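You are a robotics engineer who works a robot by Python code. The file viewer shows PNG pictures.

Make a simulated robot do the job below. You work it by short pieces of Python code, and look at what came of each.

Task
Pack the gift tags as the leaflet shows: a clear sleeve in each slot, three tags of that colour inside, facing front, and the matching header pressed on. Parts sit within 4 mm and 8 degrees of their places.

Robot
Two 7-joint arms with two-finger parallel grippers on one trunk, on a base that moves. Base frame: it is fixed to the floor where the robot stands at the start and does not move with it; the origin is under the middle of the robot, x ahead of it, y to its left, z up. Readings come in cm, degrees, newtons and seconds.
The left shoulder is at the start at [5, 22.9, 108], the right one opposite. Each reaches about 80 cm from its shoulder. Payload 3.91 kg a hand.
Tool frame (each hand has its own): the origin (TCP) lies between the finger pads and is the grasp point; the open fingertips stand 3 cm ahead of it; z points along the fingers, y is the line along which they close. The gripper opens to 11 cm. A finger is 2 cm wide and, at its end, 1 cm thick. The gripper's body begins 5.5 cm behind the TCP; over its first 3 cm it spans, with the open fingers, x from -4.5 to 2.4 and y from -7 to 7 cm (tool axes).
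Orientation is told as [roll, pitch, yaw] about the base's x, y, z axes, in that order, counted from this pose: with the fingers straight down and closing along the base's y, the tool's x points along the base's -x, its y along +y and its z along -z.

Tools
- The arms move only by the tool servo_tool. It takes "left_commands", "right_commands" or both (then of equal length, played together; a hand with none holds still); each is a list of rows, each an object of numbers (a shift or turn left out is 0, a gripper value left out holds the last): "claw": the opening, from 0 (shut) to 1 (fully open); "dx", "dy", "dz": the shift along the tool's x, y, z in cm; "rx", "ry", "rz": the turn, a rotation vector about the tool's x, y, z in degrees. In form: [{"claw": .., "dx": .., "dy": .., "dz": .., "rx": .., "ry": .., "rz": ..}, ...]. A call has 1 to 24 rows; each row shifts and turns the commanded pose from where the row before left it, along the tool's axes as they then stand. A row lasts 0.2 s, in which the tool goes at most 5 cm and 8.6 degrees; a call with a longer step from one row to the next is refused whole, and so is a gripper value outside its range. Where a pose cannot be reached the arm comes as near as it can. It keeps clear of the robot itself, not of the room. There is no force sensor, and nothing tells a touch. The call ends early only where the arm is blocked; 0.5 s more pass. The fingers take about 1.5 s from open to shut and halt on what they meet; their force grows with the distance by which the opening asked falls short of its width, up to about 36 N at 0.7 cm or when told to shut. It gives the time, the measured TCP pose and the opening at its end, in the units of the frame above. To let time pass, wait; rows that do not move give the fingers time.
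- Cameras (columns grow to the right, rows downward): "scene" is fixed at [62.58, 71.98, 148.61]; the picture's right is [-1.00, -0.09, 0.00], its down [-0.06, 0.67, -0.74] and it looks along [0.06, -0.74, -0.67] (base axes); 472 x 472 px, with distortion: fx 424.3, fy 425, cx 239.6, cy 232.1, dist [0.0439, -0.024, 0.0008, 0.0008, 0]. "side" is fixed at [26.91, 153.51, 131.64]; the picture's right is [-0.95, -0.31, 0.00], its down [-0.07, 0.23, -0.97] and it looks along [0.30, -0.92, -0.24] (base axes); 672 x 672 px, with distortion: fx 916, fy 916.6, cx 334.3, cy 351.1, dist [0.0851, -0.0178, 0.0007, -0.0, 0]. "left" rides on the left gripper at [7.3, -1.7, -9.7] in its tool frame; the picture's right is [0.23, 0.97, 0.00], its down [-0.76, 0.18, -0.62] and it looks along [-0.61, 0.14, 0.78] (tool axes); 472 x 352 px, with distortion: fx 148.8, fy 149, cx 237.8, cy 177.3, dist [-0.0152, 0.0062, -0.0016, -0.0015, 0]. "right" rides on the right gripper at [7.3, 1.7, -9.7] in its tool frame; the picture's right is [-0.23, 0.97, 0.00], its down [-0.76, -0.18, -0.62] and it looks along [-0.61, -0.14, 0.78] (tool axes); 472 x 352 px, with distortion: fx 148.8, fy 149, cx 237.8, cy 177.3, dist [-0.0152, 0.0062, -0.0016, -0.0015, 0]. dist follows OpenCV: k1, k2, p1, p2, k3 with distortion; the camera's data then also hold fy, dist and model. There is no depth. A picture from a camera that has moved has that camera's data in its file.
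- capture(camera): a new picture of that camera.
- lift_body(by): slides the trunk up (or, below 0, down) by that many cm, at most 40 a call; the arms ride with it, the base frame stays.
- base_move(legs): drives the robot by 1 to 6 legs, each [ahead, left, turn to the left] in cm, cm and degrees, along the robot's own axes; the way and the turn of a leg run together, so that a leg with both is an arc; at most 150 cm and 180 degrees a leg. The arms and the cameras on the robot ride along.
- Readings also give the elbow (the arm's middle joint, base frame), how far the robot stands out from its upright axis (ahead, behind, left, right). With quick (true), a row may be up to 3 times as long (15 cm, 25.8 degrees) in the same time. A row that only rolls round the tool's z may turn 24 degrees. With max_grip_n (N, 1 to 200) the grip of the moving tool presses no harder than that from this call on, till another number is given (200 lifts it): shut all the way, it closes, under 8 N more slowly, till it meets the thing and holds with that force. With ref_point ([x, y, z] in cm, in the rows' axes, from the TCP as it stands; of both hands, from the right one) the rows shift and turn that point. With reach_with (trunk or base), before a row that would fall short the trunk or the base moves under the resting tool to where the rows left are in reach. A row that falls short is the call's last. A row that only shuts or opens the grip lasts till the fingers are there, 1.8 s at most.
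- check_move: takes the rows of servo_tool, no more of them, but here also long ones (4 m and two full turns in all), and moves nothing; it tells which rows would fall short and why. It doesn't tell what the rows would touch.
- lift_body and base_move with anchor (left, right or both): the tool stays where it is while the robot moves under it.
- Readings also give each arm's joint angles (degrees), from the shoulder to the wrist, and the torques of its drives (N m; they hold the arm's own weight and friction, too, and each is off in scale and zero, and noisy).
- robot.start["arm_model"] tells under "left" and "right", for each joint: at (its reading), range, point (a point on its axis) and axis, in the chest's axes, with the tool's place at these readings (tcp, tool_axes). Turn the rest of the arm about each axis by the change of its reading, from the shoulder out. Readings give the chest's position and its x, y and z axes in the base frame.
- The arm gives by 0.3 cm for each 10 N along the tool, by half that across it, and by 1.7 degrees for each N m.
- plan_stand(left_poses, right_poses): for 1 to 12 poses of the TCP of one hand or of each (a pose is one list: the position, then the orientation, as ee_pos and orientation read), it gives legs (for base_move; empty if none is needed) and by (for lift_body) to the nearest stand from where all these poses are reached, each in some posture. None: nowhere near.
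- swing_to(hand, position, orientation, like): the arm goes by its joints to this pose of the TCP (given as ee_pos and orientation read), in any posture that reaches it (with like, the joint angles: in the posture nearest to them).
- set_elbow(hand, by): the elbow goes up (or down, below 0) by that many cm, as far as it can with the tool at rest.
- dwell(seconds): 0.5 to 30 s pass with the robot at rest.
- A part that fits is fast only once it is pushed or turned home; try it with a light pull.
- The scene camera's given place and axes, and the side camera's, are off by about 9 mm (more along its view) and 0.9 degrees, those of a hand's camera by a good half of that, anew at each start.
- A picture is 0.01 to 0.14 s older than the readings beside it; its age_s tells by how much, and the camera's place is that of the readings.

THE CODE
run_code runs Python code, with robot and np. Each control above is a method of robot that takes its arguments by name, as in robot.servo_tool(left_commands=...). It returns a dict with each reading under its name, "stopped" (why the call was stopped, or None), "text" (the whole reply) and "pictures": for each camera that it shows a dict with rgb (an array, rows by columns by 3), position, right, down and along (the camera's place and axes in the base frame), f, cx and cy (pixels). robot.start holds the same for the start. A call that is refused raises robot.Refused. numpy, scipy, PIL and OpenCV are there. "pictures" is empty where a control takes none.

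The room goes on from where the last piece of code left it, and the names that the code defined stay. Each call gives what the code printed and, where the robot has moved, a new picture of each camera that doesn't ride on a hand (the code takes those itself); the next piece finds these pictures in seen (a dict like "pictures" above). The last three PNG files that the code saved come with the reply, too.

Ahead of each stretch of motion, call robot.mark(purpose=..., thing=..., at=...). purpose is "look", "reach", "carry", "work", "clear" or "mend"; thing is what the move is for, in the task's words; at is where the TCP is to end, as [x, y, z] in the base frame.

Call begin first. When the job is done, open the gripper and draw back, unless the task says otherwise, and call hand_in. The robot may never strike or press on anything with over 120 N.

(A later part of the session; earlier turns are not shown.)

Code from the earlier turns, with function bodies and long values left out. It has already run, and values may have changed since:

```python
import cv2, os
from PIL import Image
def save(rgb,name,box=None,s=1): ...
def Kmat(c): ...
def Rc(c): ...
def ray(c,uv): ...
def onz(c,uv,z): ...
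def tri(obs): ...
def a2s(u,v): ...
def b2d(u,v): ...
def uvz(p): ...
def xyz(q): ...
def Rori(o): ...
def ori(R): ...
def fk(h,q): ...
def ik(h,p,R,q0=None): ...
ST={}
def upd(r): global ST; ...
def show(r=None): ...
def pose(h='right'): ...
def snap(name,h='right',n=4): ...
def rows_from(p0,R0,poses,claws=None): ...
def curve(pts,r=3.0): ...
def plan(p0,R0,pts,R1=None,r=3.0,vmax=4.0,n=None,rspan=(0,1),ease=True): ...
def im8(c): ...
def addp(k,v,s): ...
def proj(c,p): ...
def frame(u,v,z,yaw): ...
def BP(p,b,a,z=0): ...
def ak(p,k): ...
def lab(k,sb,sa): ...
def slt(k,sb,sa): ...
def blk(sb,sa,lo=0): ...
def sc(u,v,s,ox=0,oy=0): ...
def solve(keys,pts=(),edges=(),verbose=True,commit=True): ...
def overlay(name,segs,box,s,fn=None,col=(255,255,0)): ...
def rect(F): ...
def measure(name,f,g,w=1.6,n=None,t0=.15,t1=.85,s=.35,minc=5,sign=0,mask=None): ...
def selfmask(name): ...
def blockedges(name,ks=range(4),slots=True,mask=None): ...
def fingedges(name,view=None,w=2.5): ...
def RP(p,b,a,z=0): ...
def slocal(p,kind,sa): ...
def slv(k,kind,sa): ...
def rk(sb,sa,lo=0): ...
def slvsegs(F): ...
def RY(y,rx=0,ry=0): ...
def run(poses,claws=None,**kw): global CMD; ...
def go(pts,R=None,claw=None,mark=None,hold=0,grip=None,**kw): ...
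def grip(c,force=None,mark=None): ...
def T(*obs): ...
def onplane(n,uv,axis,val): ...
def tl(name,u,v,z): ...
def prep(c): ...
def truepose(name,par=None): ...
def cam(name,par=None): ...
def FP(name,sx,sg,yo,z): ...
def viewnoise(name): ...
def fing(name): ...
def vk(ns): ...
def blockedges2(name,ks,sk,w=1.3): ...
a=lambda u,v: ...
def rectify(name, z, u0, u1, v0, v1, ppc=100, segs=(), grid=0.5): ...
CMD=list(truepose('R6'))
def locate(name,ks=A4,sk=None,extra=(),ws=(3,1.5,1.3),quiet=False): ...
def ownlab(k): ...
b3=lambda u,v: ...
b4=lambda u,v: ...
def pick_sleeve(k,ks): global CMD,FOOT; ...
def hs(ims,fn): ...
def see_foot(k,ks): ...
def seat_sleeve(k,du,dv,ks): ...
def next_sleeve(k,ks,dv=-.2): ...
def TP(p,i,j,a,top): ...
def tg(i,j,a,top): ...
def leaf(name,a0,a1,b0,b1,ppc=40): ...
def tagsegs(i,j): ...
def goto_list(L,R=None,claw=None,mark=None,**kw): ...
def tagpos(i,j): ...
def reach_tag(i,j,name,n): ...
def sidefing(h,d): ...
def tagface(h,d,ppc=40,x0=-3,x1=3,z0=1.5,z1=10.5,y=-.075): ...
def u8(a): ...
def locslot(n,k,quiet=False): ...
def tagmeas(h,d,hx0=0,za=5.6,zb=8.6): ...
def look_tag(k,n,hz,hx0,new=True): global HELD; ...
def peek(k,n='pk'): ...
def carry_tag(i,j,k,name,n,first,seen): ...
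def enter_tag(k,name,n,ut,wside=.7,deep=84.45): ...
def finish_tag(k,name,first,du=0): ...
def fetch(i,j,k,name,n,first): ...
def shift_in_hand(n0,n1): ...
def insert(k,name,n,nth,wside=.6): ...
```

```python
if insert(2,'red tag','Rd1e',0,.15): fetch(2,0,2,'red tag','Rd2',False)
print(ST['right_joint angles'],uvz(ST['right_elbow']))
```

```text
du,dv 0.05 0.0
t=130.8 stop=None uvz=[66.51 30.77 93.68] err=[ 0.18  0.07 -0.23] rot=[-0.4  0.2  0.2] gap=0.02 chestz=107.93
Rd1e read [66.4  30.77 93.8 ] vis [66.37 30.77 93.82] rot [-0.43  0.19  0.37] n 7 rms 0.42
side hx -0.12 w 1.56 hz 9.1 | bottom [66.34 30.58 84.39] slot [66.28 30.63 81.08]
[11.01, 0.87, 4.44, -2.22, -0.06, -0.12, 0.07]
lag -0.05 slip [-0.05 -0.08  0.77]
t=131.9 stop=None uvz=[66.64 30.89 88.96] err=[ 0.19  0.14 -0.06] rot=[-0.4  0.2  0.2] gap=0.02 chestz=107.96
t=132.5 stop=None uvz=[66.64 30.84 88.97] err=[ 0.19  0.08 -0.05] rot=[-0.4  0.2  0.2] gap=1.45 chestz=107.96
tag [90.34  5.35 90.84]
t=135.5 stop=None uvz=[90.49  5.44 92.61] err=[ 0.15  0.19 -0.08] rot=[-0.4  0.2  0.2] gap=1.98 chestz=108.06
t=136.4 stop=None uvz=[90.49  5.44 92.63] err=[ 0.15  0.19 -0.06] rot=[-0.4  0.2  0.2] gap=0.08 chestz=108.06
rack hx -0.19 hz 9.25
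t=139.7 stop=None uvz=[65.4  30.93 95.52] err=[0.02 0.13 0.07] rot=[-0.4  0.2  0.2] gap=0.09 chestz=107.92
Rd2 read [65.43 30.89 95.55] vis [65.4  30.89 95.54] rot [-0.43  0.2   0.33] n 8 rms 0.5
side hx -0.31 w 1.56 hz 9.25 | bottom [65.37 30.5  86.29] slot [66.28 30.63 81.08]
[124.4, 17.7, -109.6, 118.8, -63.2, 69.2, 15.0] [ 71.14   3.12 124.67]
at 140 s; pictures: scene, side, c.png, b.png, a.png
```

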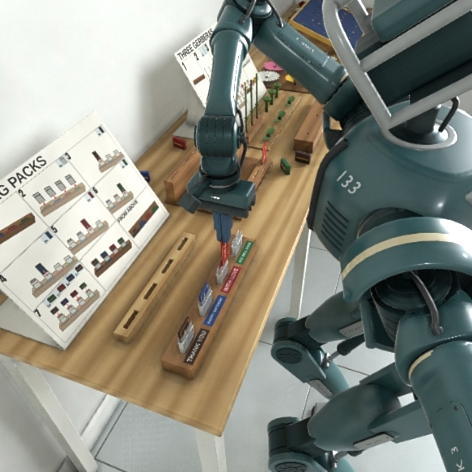

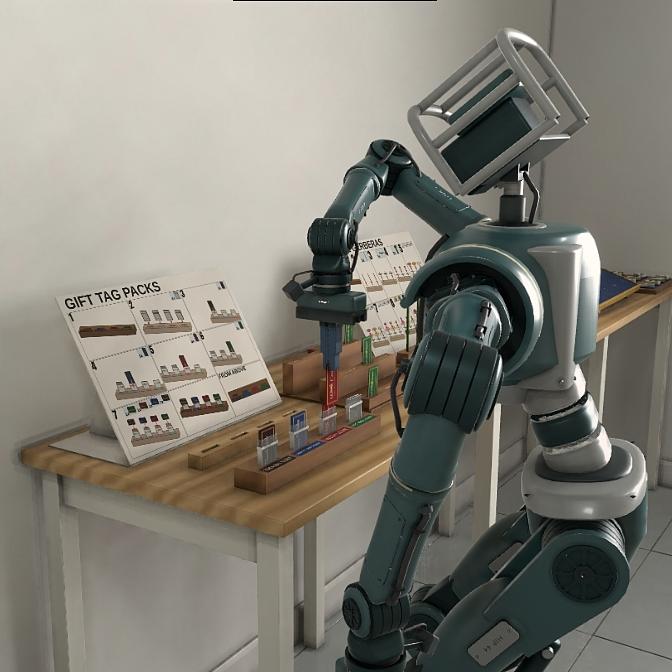

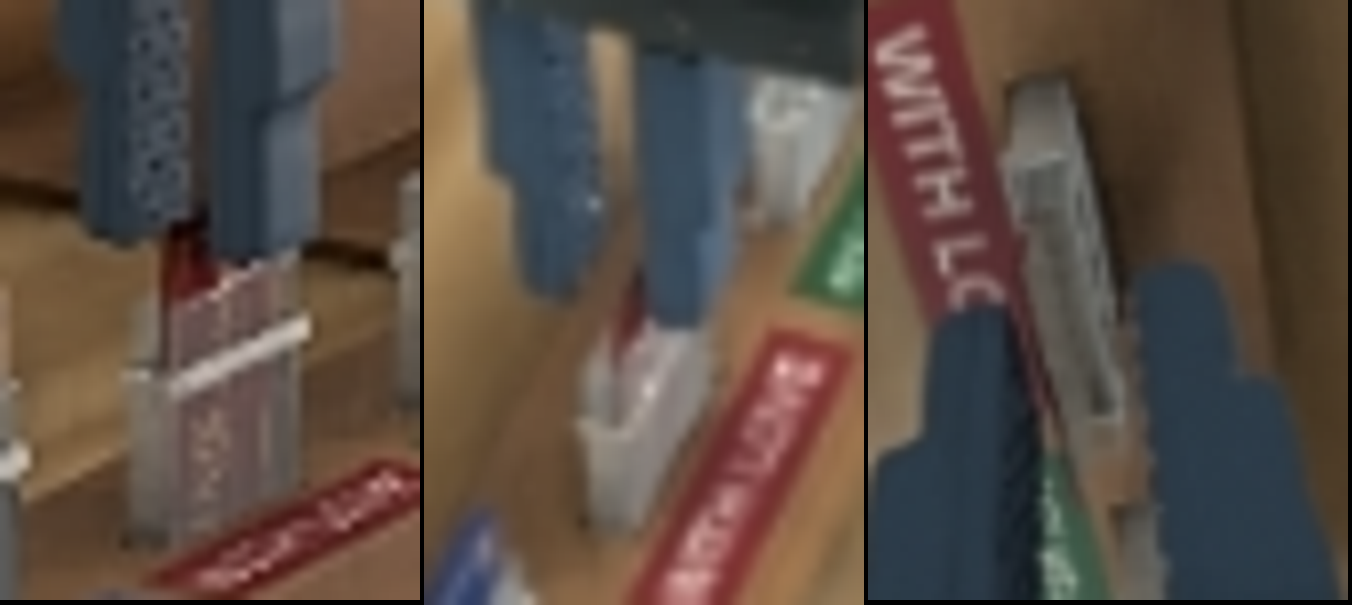

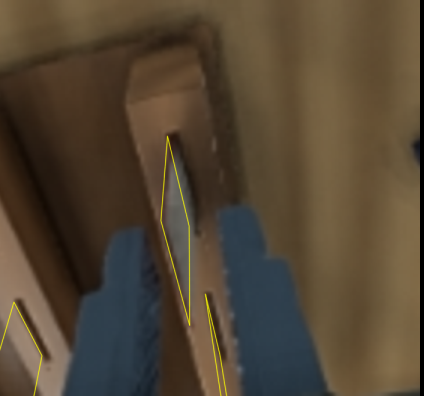

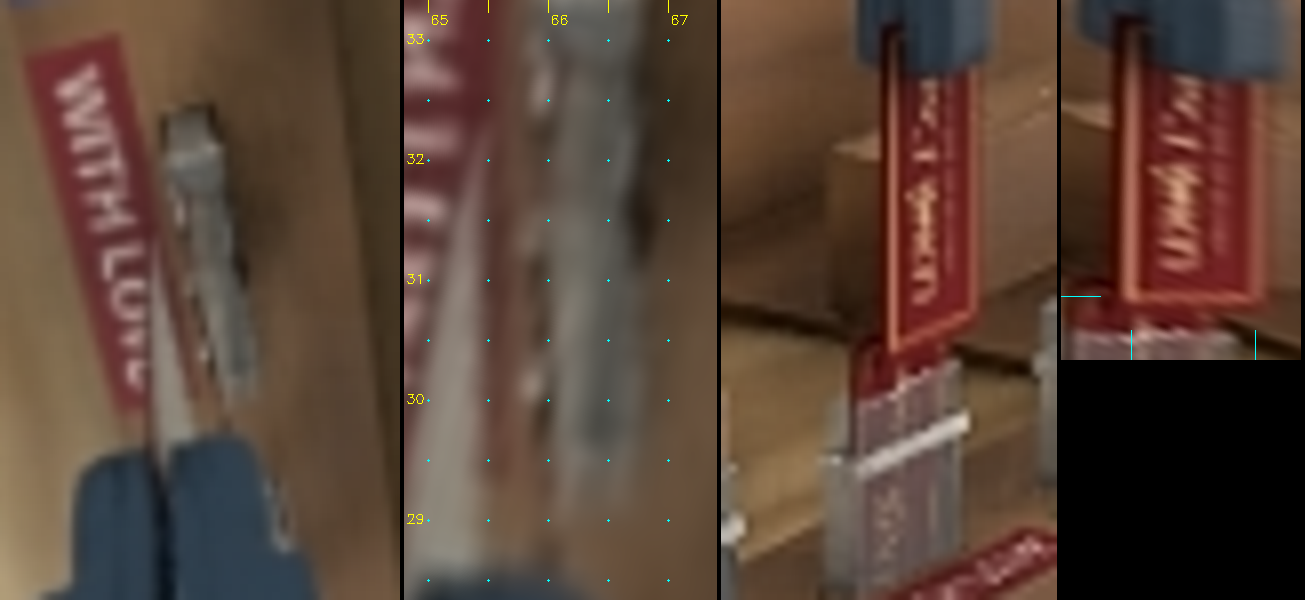

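```python
if insert(2,'red tag','Rd2e',1,.25): fetch(0,3,2,'red tag','Rd3',False)
print(ST['right_joint angles'],uvz(ST['right_elbow']))
```

```text
du,dv 0.86 0.05
t=141.1 stop=None uvz=[66.24 31.05 93.57] err=[ 0.    0.2  -0.04] rot=[-0.4  0.2  0.2] gap=0.09 chestz=107.92
Rd2e read [66.22 30.96 93.59] vis [66.26 30.94 93.57] rot [-0.41  0.22  0.31] n 7 rms 0.48
side hx -0.13 w 1.54 hz 9.2 | bottom [66.23 30.74 84.32] slot [66.28 30.63 81.08]
[10.94, 1.07, 4.35, -2.73, -0.06, -0.07, 0.05]
lag -0.13 slip [-0.05 -0.08  0.7 ]
t=142.1 stop=None uvz=[66.5  30.87 90.01] err=[ 0.21  0.13 -0.08] rot=[-0.4  0.2  0.2] gap=0.09 chestz=107.87
t=142.6 stop=None uvz=[66.51 30.86 90.05] err=[ 0.22  0.12 -0.04] rot=[-0.4  0.2  0.2] gap=1.45 chestz=107.87
tag [ 72.39 -15.14  86.46]
t=146.0 stop=None uvz=[ 72.37 -15.31  88.42] err=[-0.02 -0.07  0.11] rot=[-0.2 -0.   0.2] gap=1.96 chestz=108.27
t=147.2 stop=None uvz=[ 72.39 -15.3   88.4 ] err=[-0.   -0.05  0.09] rot=[-0.2 -0.   0.2] gap=0.09 chestz=108.27
rack hx 0.04 hz 9.45
t=151.0 stop=None uvz=[65.48 30.65 95.63] err=[ 0.1   0.09 -0.02] rot=[-0.2 -0.   0.2] gap=0.09 chestz=107.92
Rd3 read [65.52 30.67 95.66] vis [65.48 30.68 95.65] rot [-0.24  0.03  0.38] n 9 rms 0.66
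side hx 0.06 w 1.56 hz 9.5 | bottom [65.47 30.7  86.21] slot [66.28 30.63 81.08]
[104.6, 21.6, -90.5, 119.1, -75.7, 87.9, 21.9] [ 75.24   2.32 115.5 ]
at 151 s; pictures: scene, side, c.png, b.png, a.png
```

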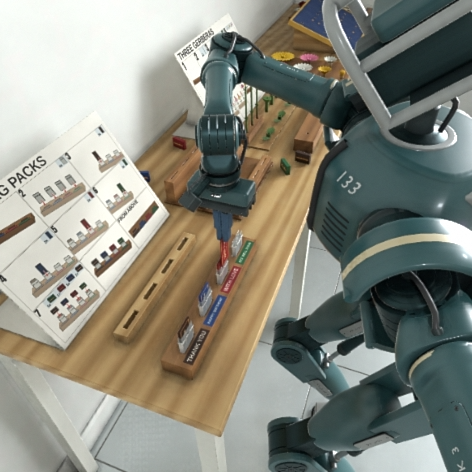

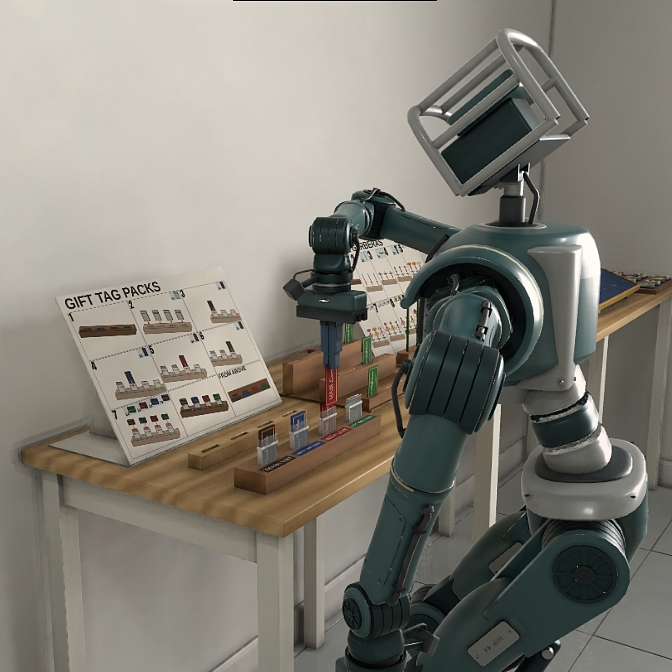

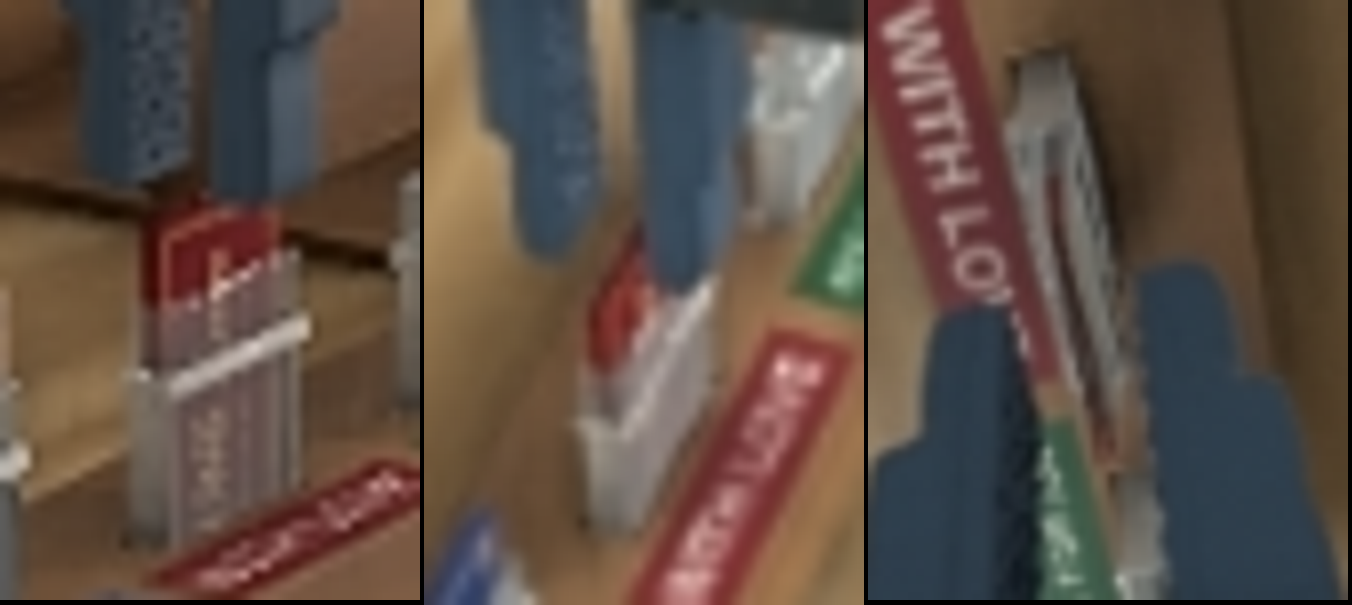

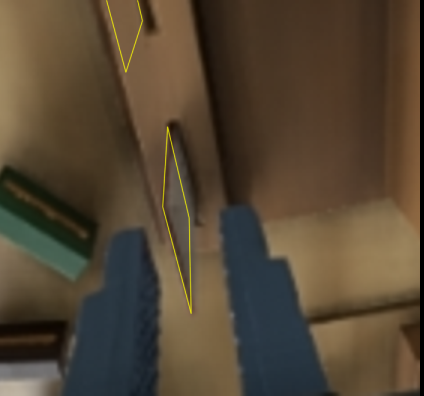

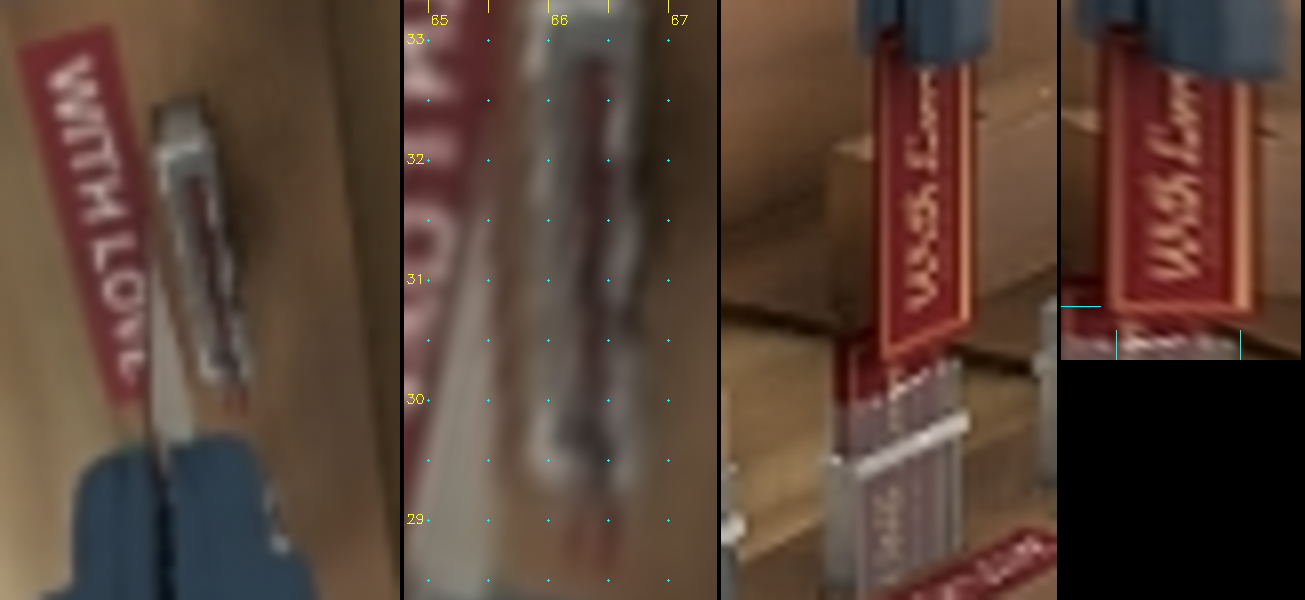

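```python
if insert(2,'red tag','Rd3e',2,.5): fetch(0,0,3,'green tag','Gr1',True)
```

```text
du,dv 0.73 -0.04
t=152.4 stop=None uvz=[66.18 30.61 93.81] err=[ 0.07  0.1  -0.08] rot=[-0.3 -0.   0.2] gap=0.09 chestz=107.92
Rd3e read [66.19 30.56 93.89] vis [66.18 30.56 93.89] rot [-0.29 -0.04  0.47] n 7 rms 0.46
side hx 0.02 w 1.56 hz 9.05 | bottom [66.19 30.53 84.44] slot [66.28 30.63 81.08]
[11.41, 0.42, 4.72, -1.23, -0.09, -0.13, 0.03]
lag -0.01 slip [-0.02  0.05  0.88]
t=153.4 stop=None uvz=[66.15 30.8  90.06] err=[0.09 0.19 0.01] rot=[-0.3 -0.   0.2] gap=0.09 chestz=108.1
t=154.0 stop=None uvz=[66.17 30.82 90.05] err=[ 0.1  0.2 -0. ] rot=[-0.3 -0.   0.2] gap=1.46 chestz=108.1
tag [72.25  5.23 86.46]
t=156.4 stop=None uvz=[72.25  5.33 88.34] err=[0.   0.2  0.03] rot=[-0.2  0.1  0.4] gap=1.98 chestz=108.0
t=157.6 stop=None uvz=[72.28  5.31 88.33] err=[0.03 0.19 0.02] rot=[-0.1 -0.   0.4] gap=0.0 chestz=108.0
rack hx -0.18 hz 9.4
t=159.7 stop=None uvz=[66.58 22.38 95.58] err=[ 0.28  0.11 -0.02] rot=[-0.3 -0.1  0.2] gap=0.0 chestz=107.98
Gr1 read [66.53 22.46 95.58] vis [66.42 22.47 95.6 ] rot [-0.34  0.01  0.47] n 8 rms 0.43
side hx -0.23 w 1.56 hz 9.38 | bottom [66.42 22.18 86.2 ] slot [66.3  22.12 81.08]
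at 160 s; pictures: scene, side, c.png, b.png, a.png
```

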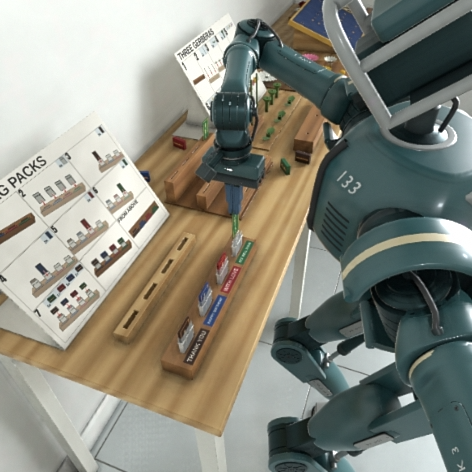

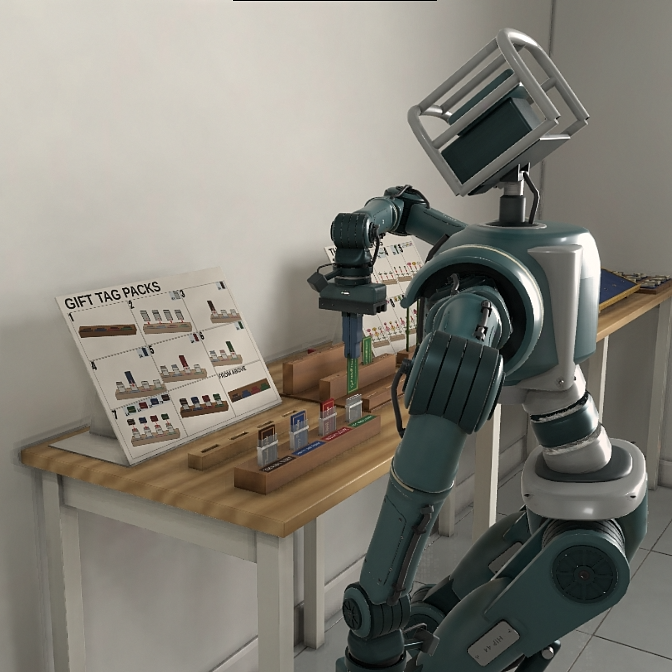

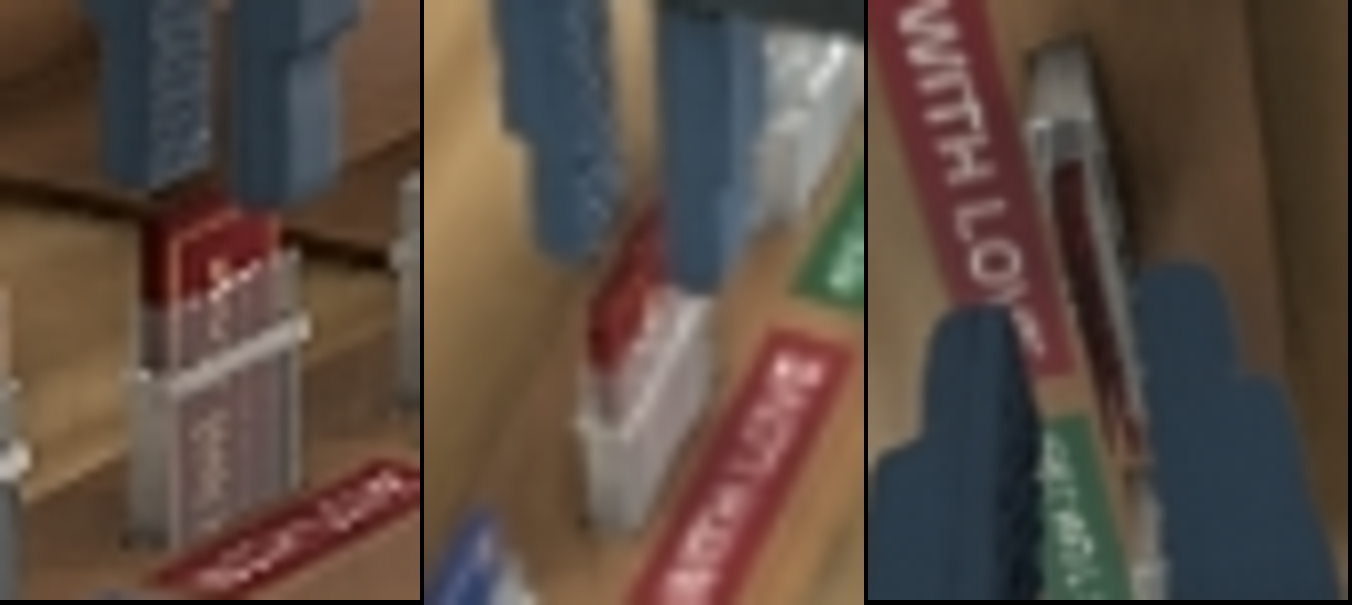

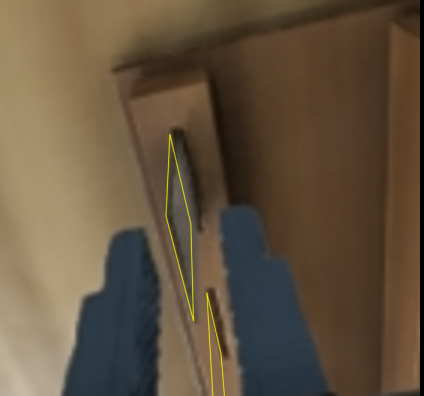

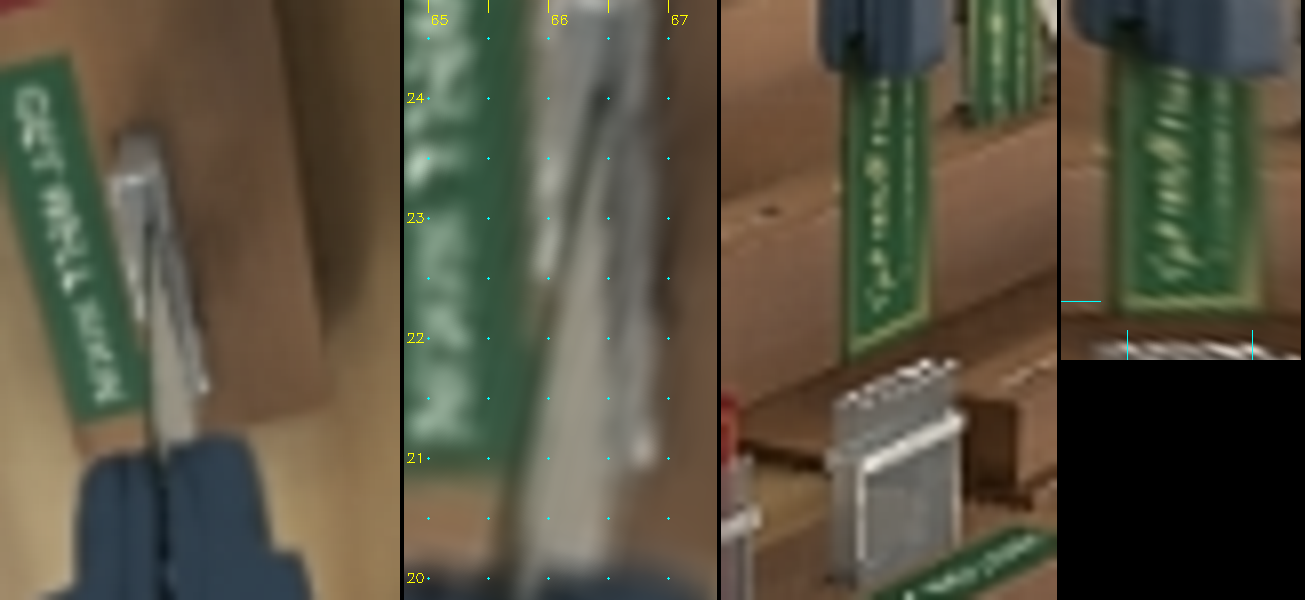

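```python
if insert(3,'green tag','Gr1e',0,.3): fetch(1,2,3,'green tag','Gr2',False)
```

```text
du,dv -0.11 -0.09
t=161.0 stop=None uvz=[66.14 22.33 93.81] err=[-0.05  0.15 -0.05] rot=[-0.3  0.1  0.2] gap=0.0 chestz=107.98
Gr1e read [66.11 22.36 93.84] vis [66.16 22.32 93.79] rot [-0.31  0.05  0.38] n 7 rms 0.53
side hx -0.0 w 1.54 hz 9.0 | bottom [66.15 22.26 84.39] slot [66.3  22.12 81.08]
[10.67, -0.33, 4.68, -1.65, 0.09, 0.08, -0.03]
lag -0.06 slip [0.   0.05 0.95]
t=162.2 stop=None uvz=[66.42 22.22 88.89] err=[ 0.11  0.16 -0.07] rot=[-0.3  0.1  0.2] gap=0.0 chestz=107.98
t=162.7 stop=None uvz=[66.41 22.23 88.89] err=[ 0.1   0.17 -0.07] rot=[-0.3  0.1  0.2] gap=1.36 chestz=107.98
tag [81.39 -8.23 88.65]
t=165.6 stop=None uvz=[81.86 -8.33 90.55] err=[ 0.47 -0.    0.05] rot=[-0.2  0.2  0.2] gap=2.03 chestz=108.11
t=166.7 stop=None uvz=[81.33 -8.32 90.52] err=[0.2  0.01 0.02] rot=[-0.4  0.1  0.3] gap=0.09 chestz=108.11
rack hx 0.03 hz 9.36
t=169.5 stop=None uvz=[65.53 22.06 95.3 ] err=[ 0.13 -0.   -0.26] rot=[-0.3  0.1  0.3] gap=0.09 chestz=107.98
Gr2 read [65.55 22.14 95.37] vis [65.5  22.06 95.36] rot [-0.35  0.11  0.53] n 8 rms 0.43
side hx 0.01 w 1.56 hz 9.43 | bottom [65.48 22.01 86.  ] slot [66.3  22.12 81.08]
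at 170 s; pictures: scene, side, c.png, b.png, a.png
```

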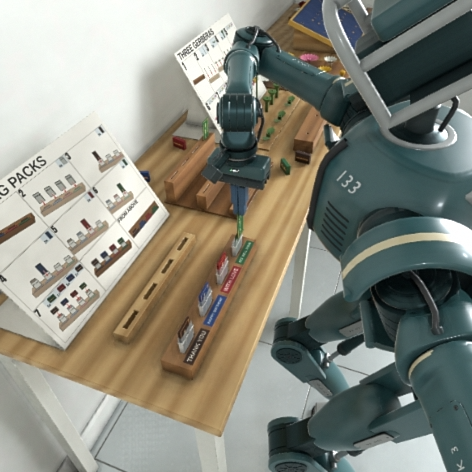

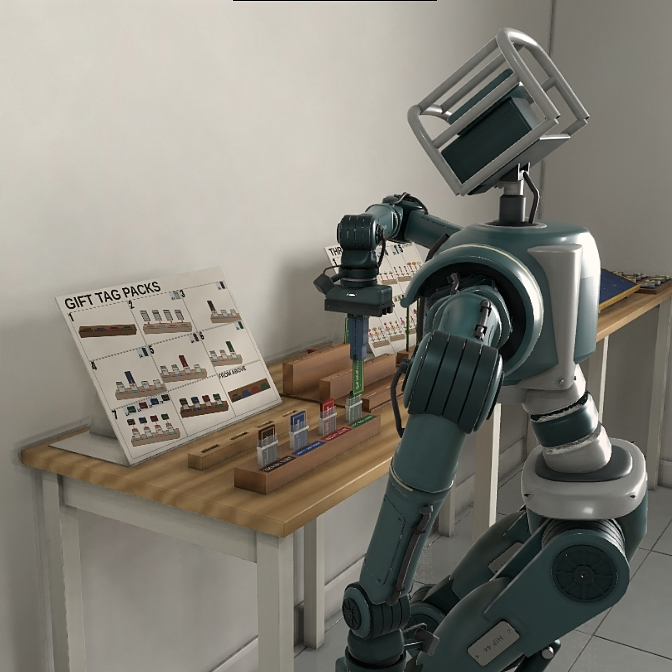

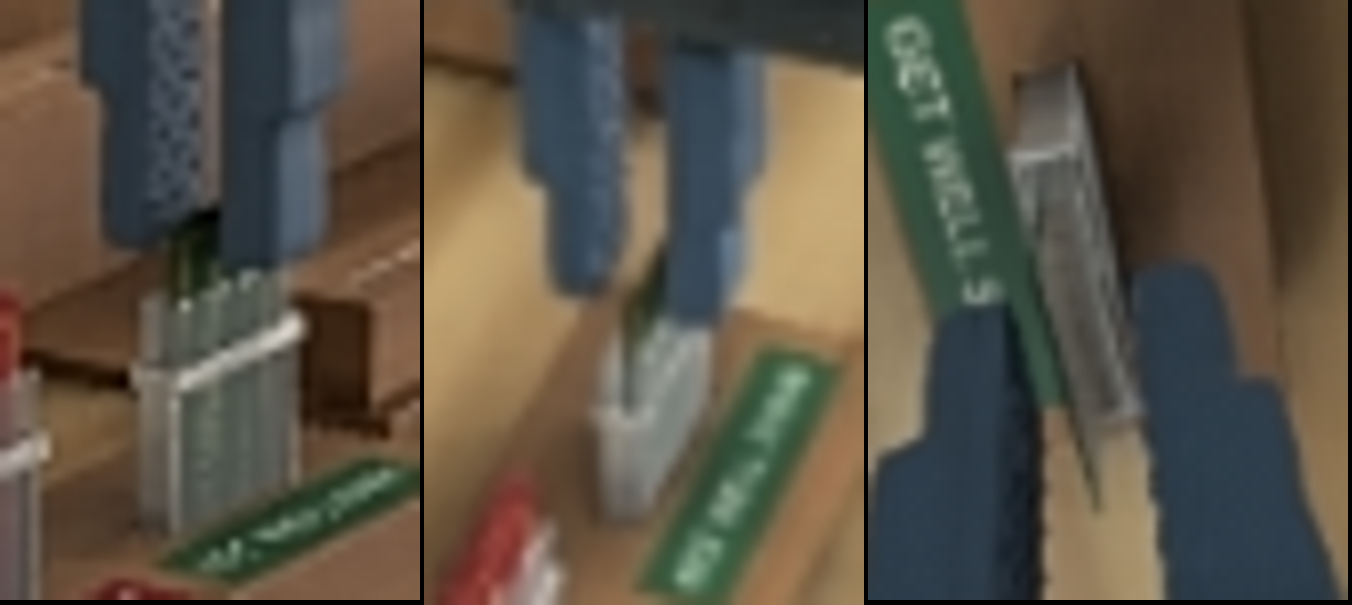

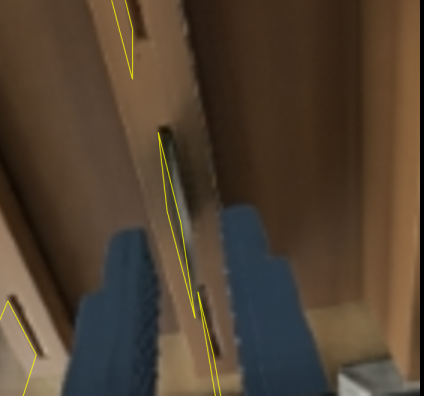

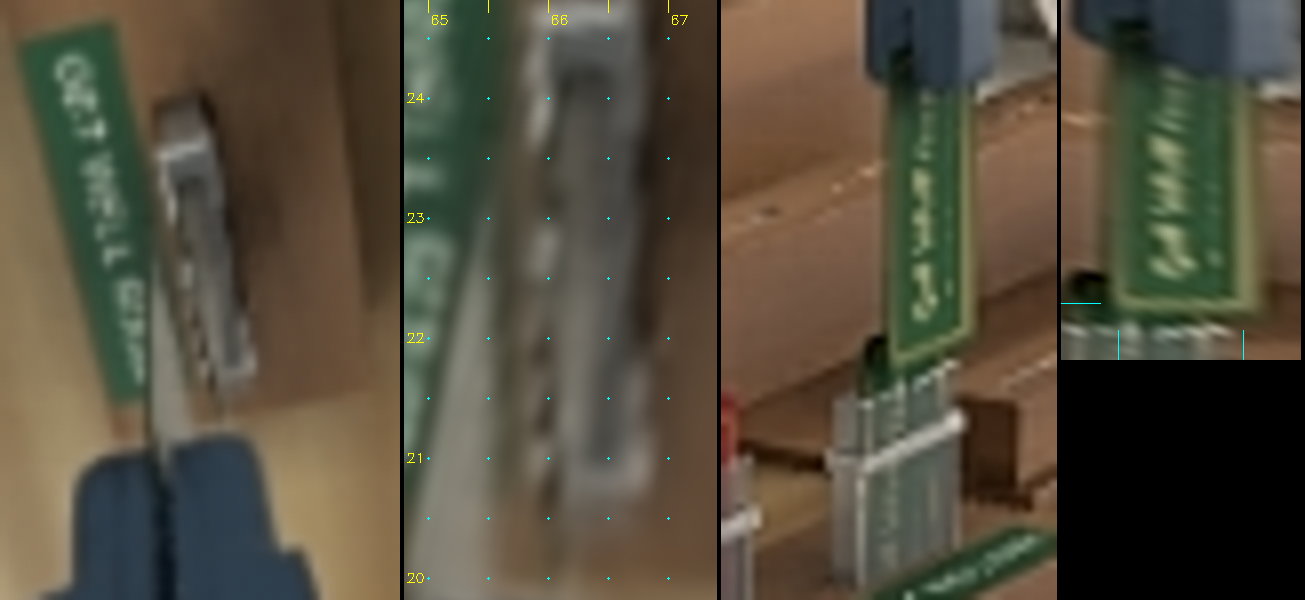

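```python
if insert(3,'green tag','Gr2e',1,.3): fetch(2,3,3,'green tag','Gr3',False)
```

```text
du,dv 0.77 0.1
t=171.0 stop=None uvz=[66.27 22.34 93.99] err=[ 0.1   0.18 -0.02] rot=[-0.3  0.1  0.3] gap=0.09 chestz=107.98
Gr2e read [66.27 22.3  94.05] vis [66.23 22.26 94.02] rot [-0.33  0.11  0.51] n 7 rms 0.58
side hx -0.03 w 1.56 hz 9.25 | bottom [66.21 22.17 84.66] slot [66.3  22.12 81.08]
[10.21, -0.38, 4.47, -0.81, -0.09, -0.13, 0.05]
lag 0.21 slip [-0.05  0.    0.91]
t=172.0 stop=None uvz=[66.28 22.29 90.06] err=[0.05 0.19 0.02] rot=[-0.3  0.1  0.3] gap=0.09 chestz=108.47
t=172.5 stop=None uvz=[66.28 22.28 90.07] err=[0.05 0.18 0.03] rot=[-0.3  0.1  0.3] gap=1.49 chestz=108.47
tag [ 90.48 -14.98  90.84]
t=175.9 stop=None uvz=[ 90.61 -14.92  92.75] err=[0.13 0.16 0.06] rot=[-0.3  0.2  0.3] gap=1.96 chestz=108.32
t=181.1 stop=None uvz=[ 90.61 -14.94  92.74] err=[0.12 0.14 0.05] rot=[-0.3  0.2  0.3] gap=0.08 chestz=108.31
rack hx -0.15 hz 9.4
t=184.7 stop=None uvz=[65.53 22.36 95.57] err=[ 0.13  0.12 -0.03] rot=[-0.3  0.2  0.3] gap=0.08 chestz=108.3
Gr3 read [65.45 22.41 95.56] vis [65.45 22.35 95.55] rot [-0.32  0.14  0.53] n 7 rms 0.47
side hx -0.21 w 1.56 hz 9.38 | bottom [65.43 22.09 86.15] slot [66.3  22.12 81.08]
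at 185 s; pictures: scene, side, c.png, b.png, a.png
```

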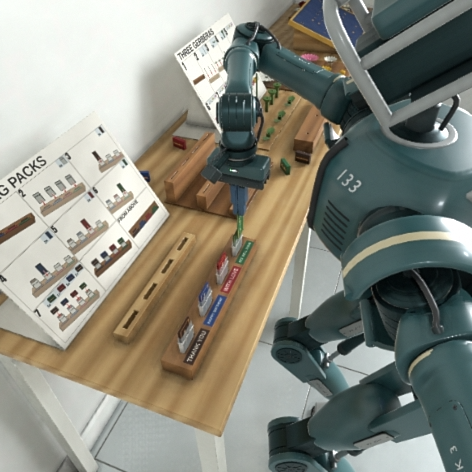

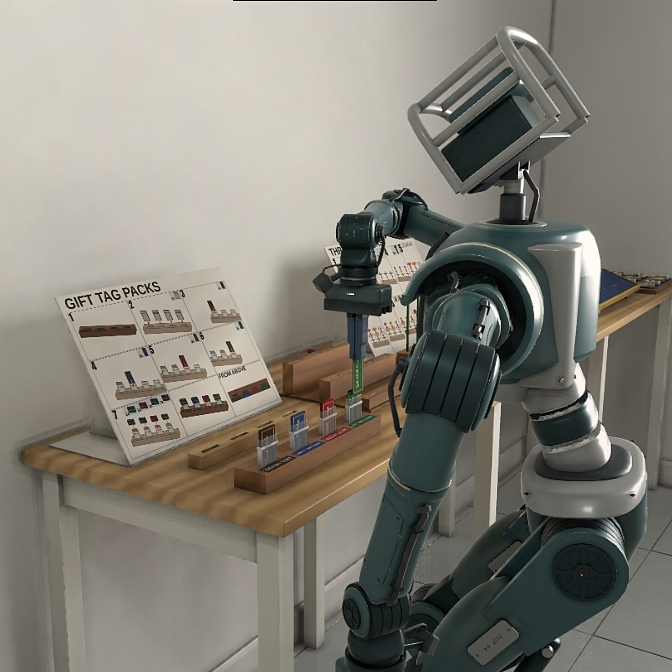

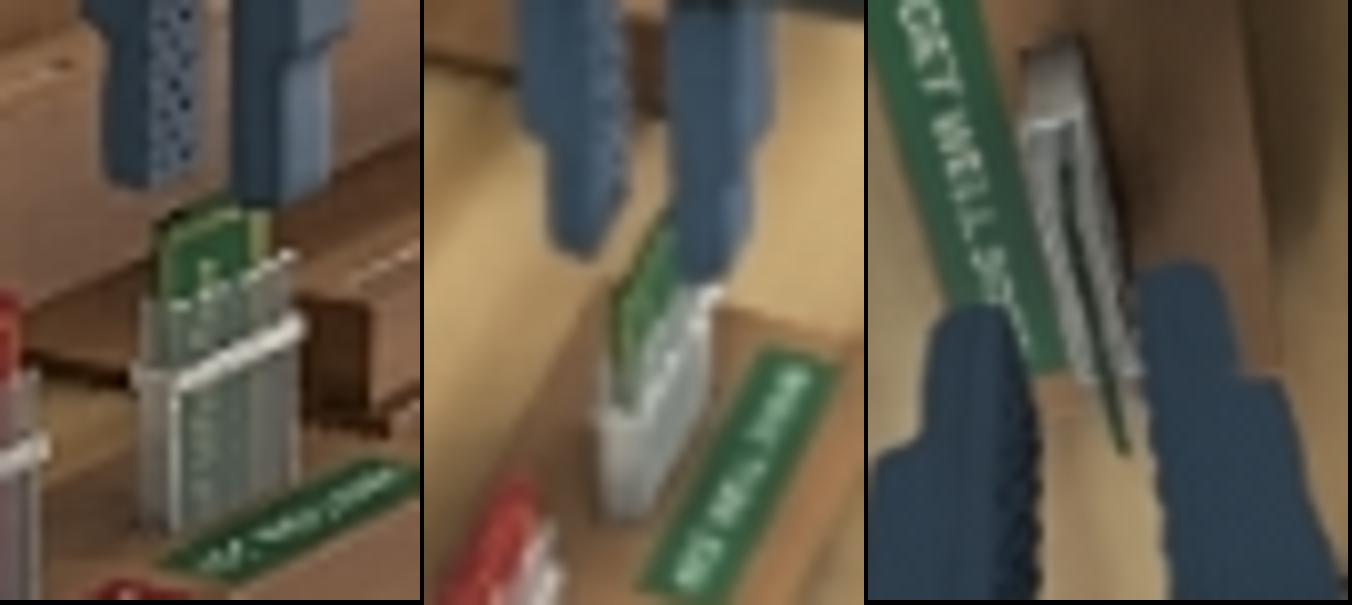

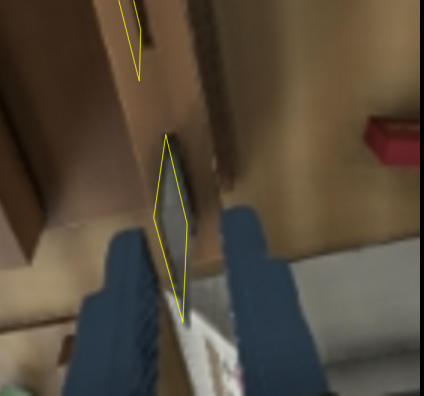

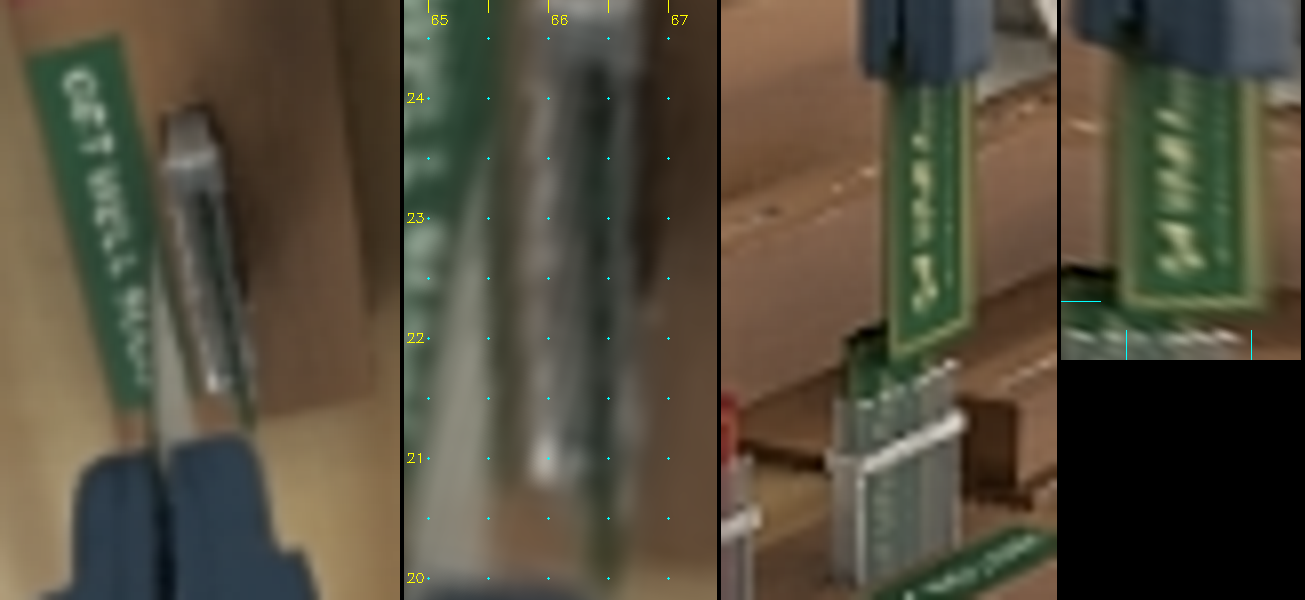

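```python
ok=insert(3,'green tag','Gr3e',2,.3)
HD={'black':(62.3,-22.3),'green':(65.6,-16),'red':(100,-15),'blue':(100.5,3.5)}
def crop_at(n,p,half,s,segs=()):
    q=proj(cam(n),xyz(np.array(p,float)))[0].astype(int);box=(int(q[0]-half),int(q[1]-half),int(q[0]+half),int(q[1]+half));im=overlay(n,segs,box,s);cv2.putText(im,f'{n} {box[0]},{box[1]}',(4,16),0,.5,(255,255,255),1);return im
def grid(ims,nc,fn):
    rows=[np.hstack(ims[i:i+nc]+[np.zeros_like(ims[0])]*(nc-len(ims[i:i+nc]))) for i in range(0,len(ims),nc)];Image.fromarray(np.vstack(rows)).save(fn)
L=[('Rd3r','black'),('B2r','black'),('Rd3r','green'),('B2r','green'),('T10','red'),('Gr3r','red'),('T1','blue'),('Rd2r','blue')]
grid([crop_at(n,[*HD[h],79.5],32,6) for n,h in L],4,'a.png')
```

```text
du,dv 0.8 -0.01
t=186.1 stop=None uvz=[66.38 22.5  93.91] err=[0.19 0.28 0.01] rot=[-0.3  0.2  0.3] gap=0.08 chestz=108.3
Gr3e read [66.32 22.49 93.91] vis [66.29 22.4  93.92] rot [-0.35  0.13  0.52] n 7 rms 0.52
side hx -0.29 w 1.56 hz 9.15 | bottom [66.27 22.06 84.52] slot [66.3  22.12 81.08]
[10.78, -0.29, 4.41, -0.9, -0.09, -0.04, 0.02]
lag 0.07 slip [-0.08  0.1   0.84]
t=187.2 stop=None uvz=[66.25 22.39 90.  ] err=[ 0.09  0.1  -0.04] rot=[-0.3  0.2  0.3] gap=0.08 chestz=108.3
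t=187.7 stop=None uvz=[66.24 22.39 89.99] err=[ 0.08  0.1  -0.05] rot=[-0.3  0.2  0.3] gap=1.51 chestz=108.3
at 188 s; pictures: scene, side, d.png, c.png, a.png
```

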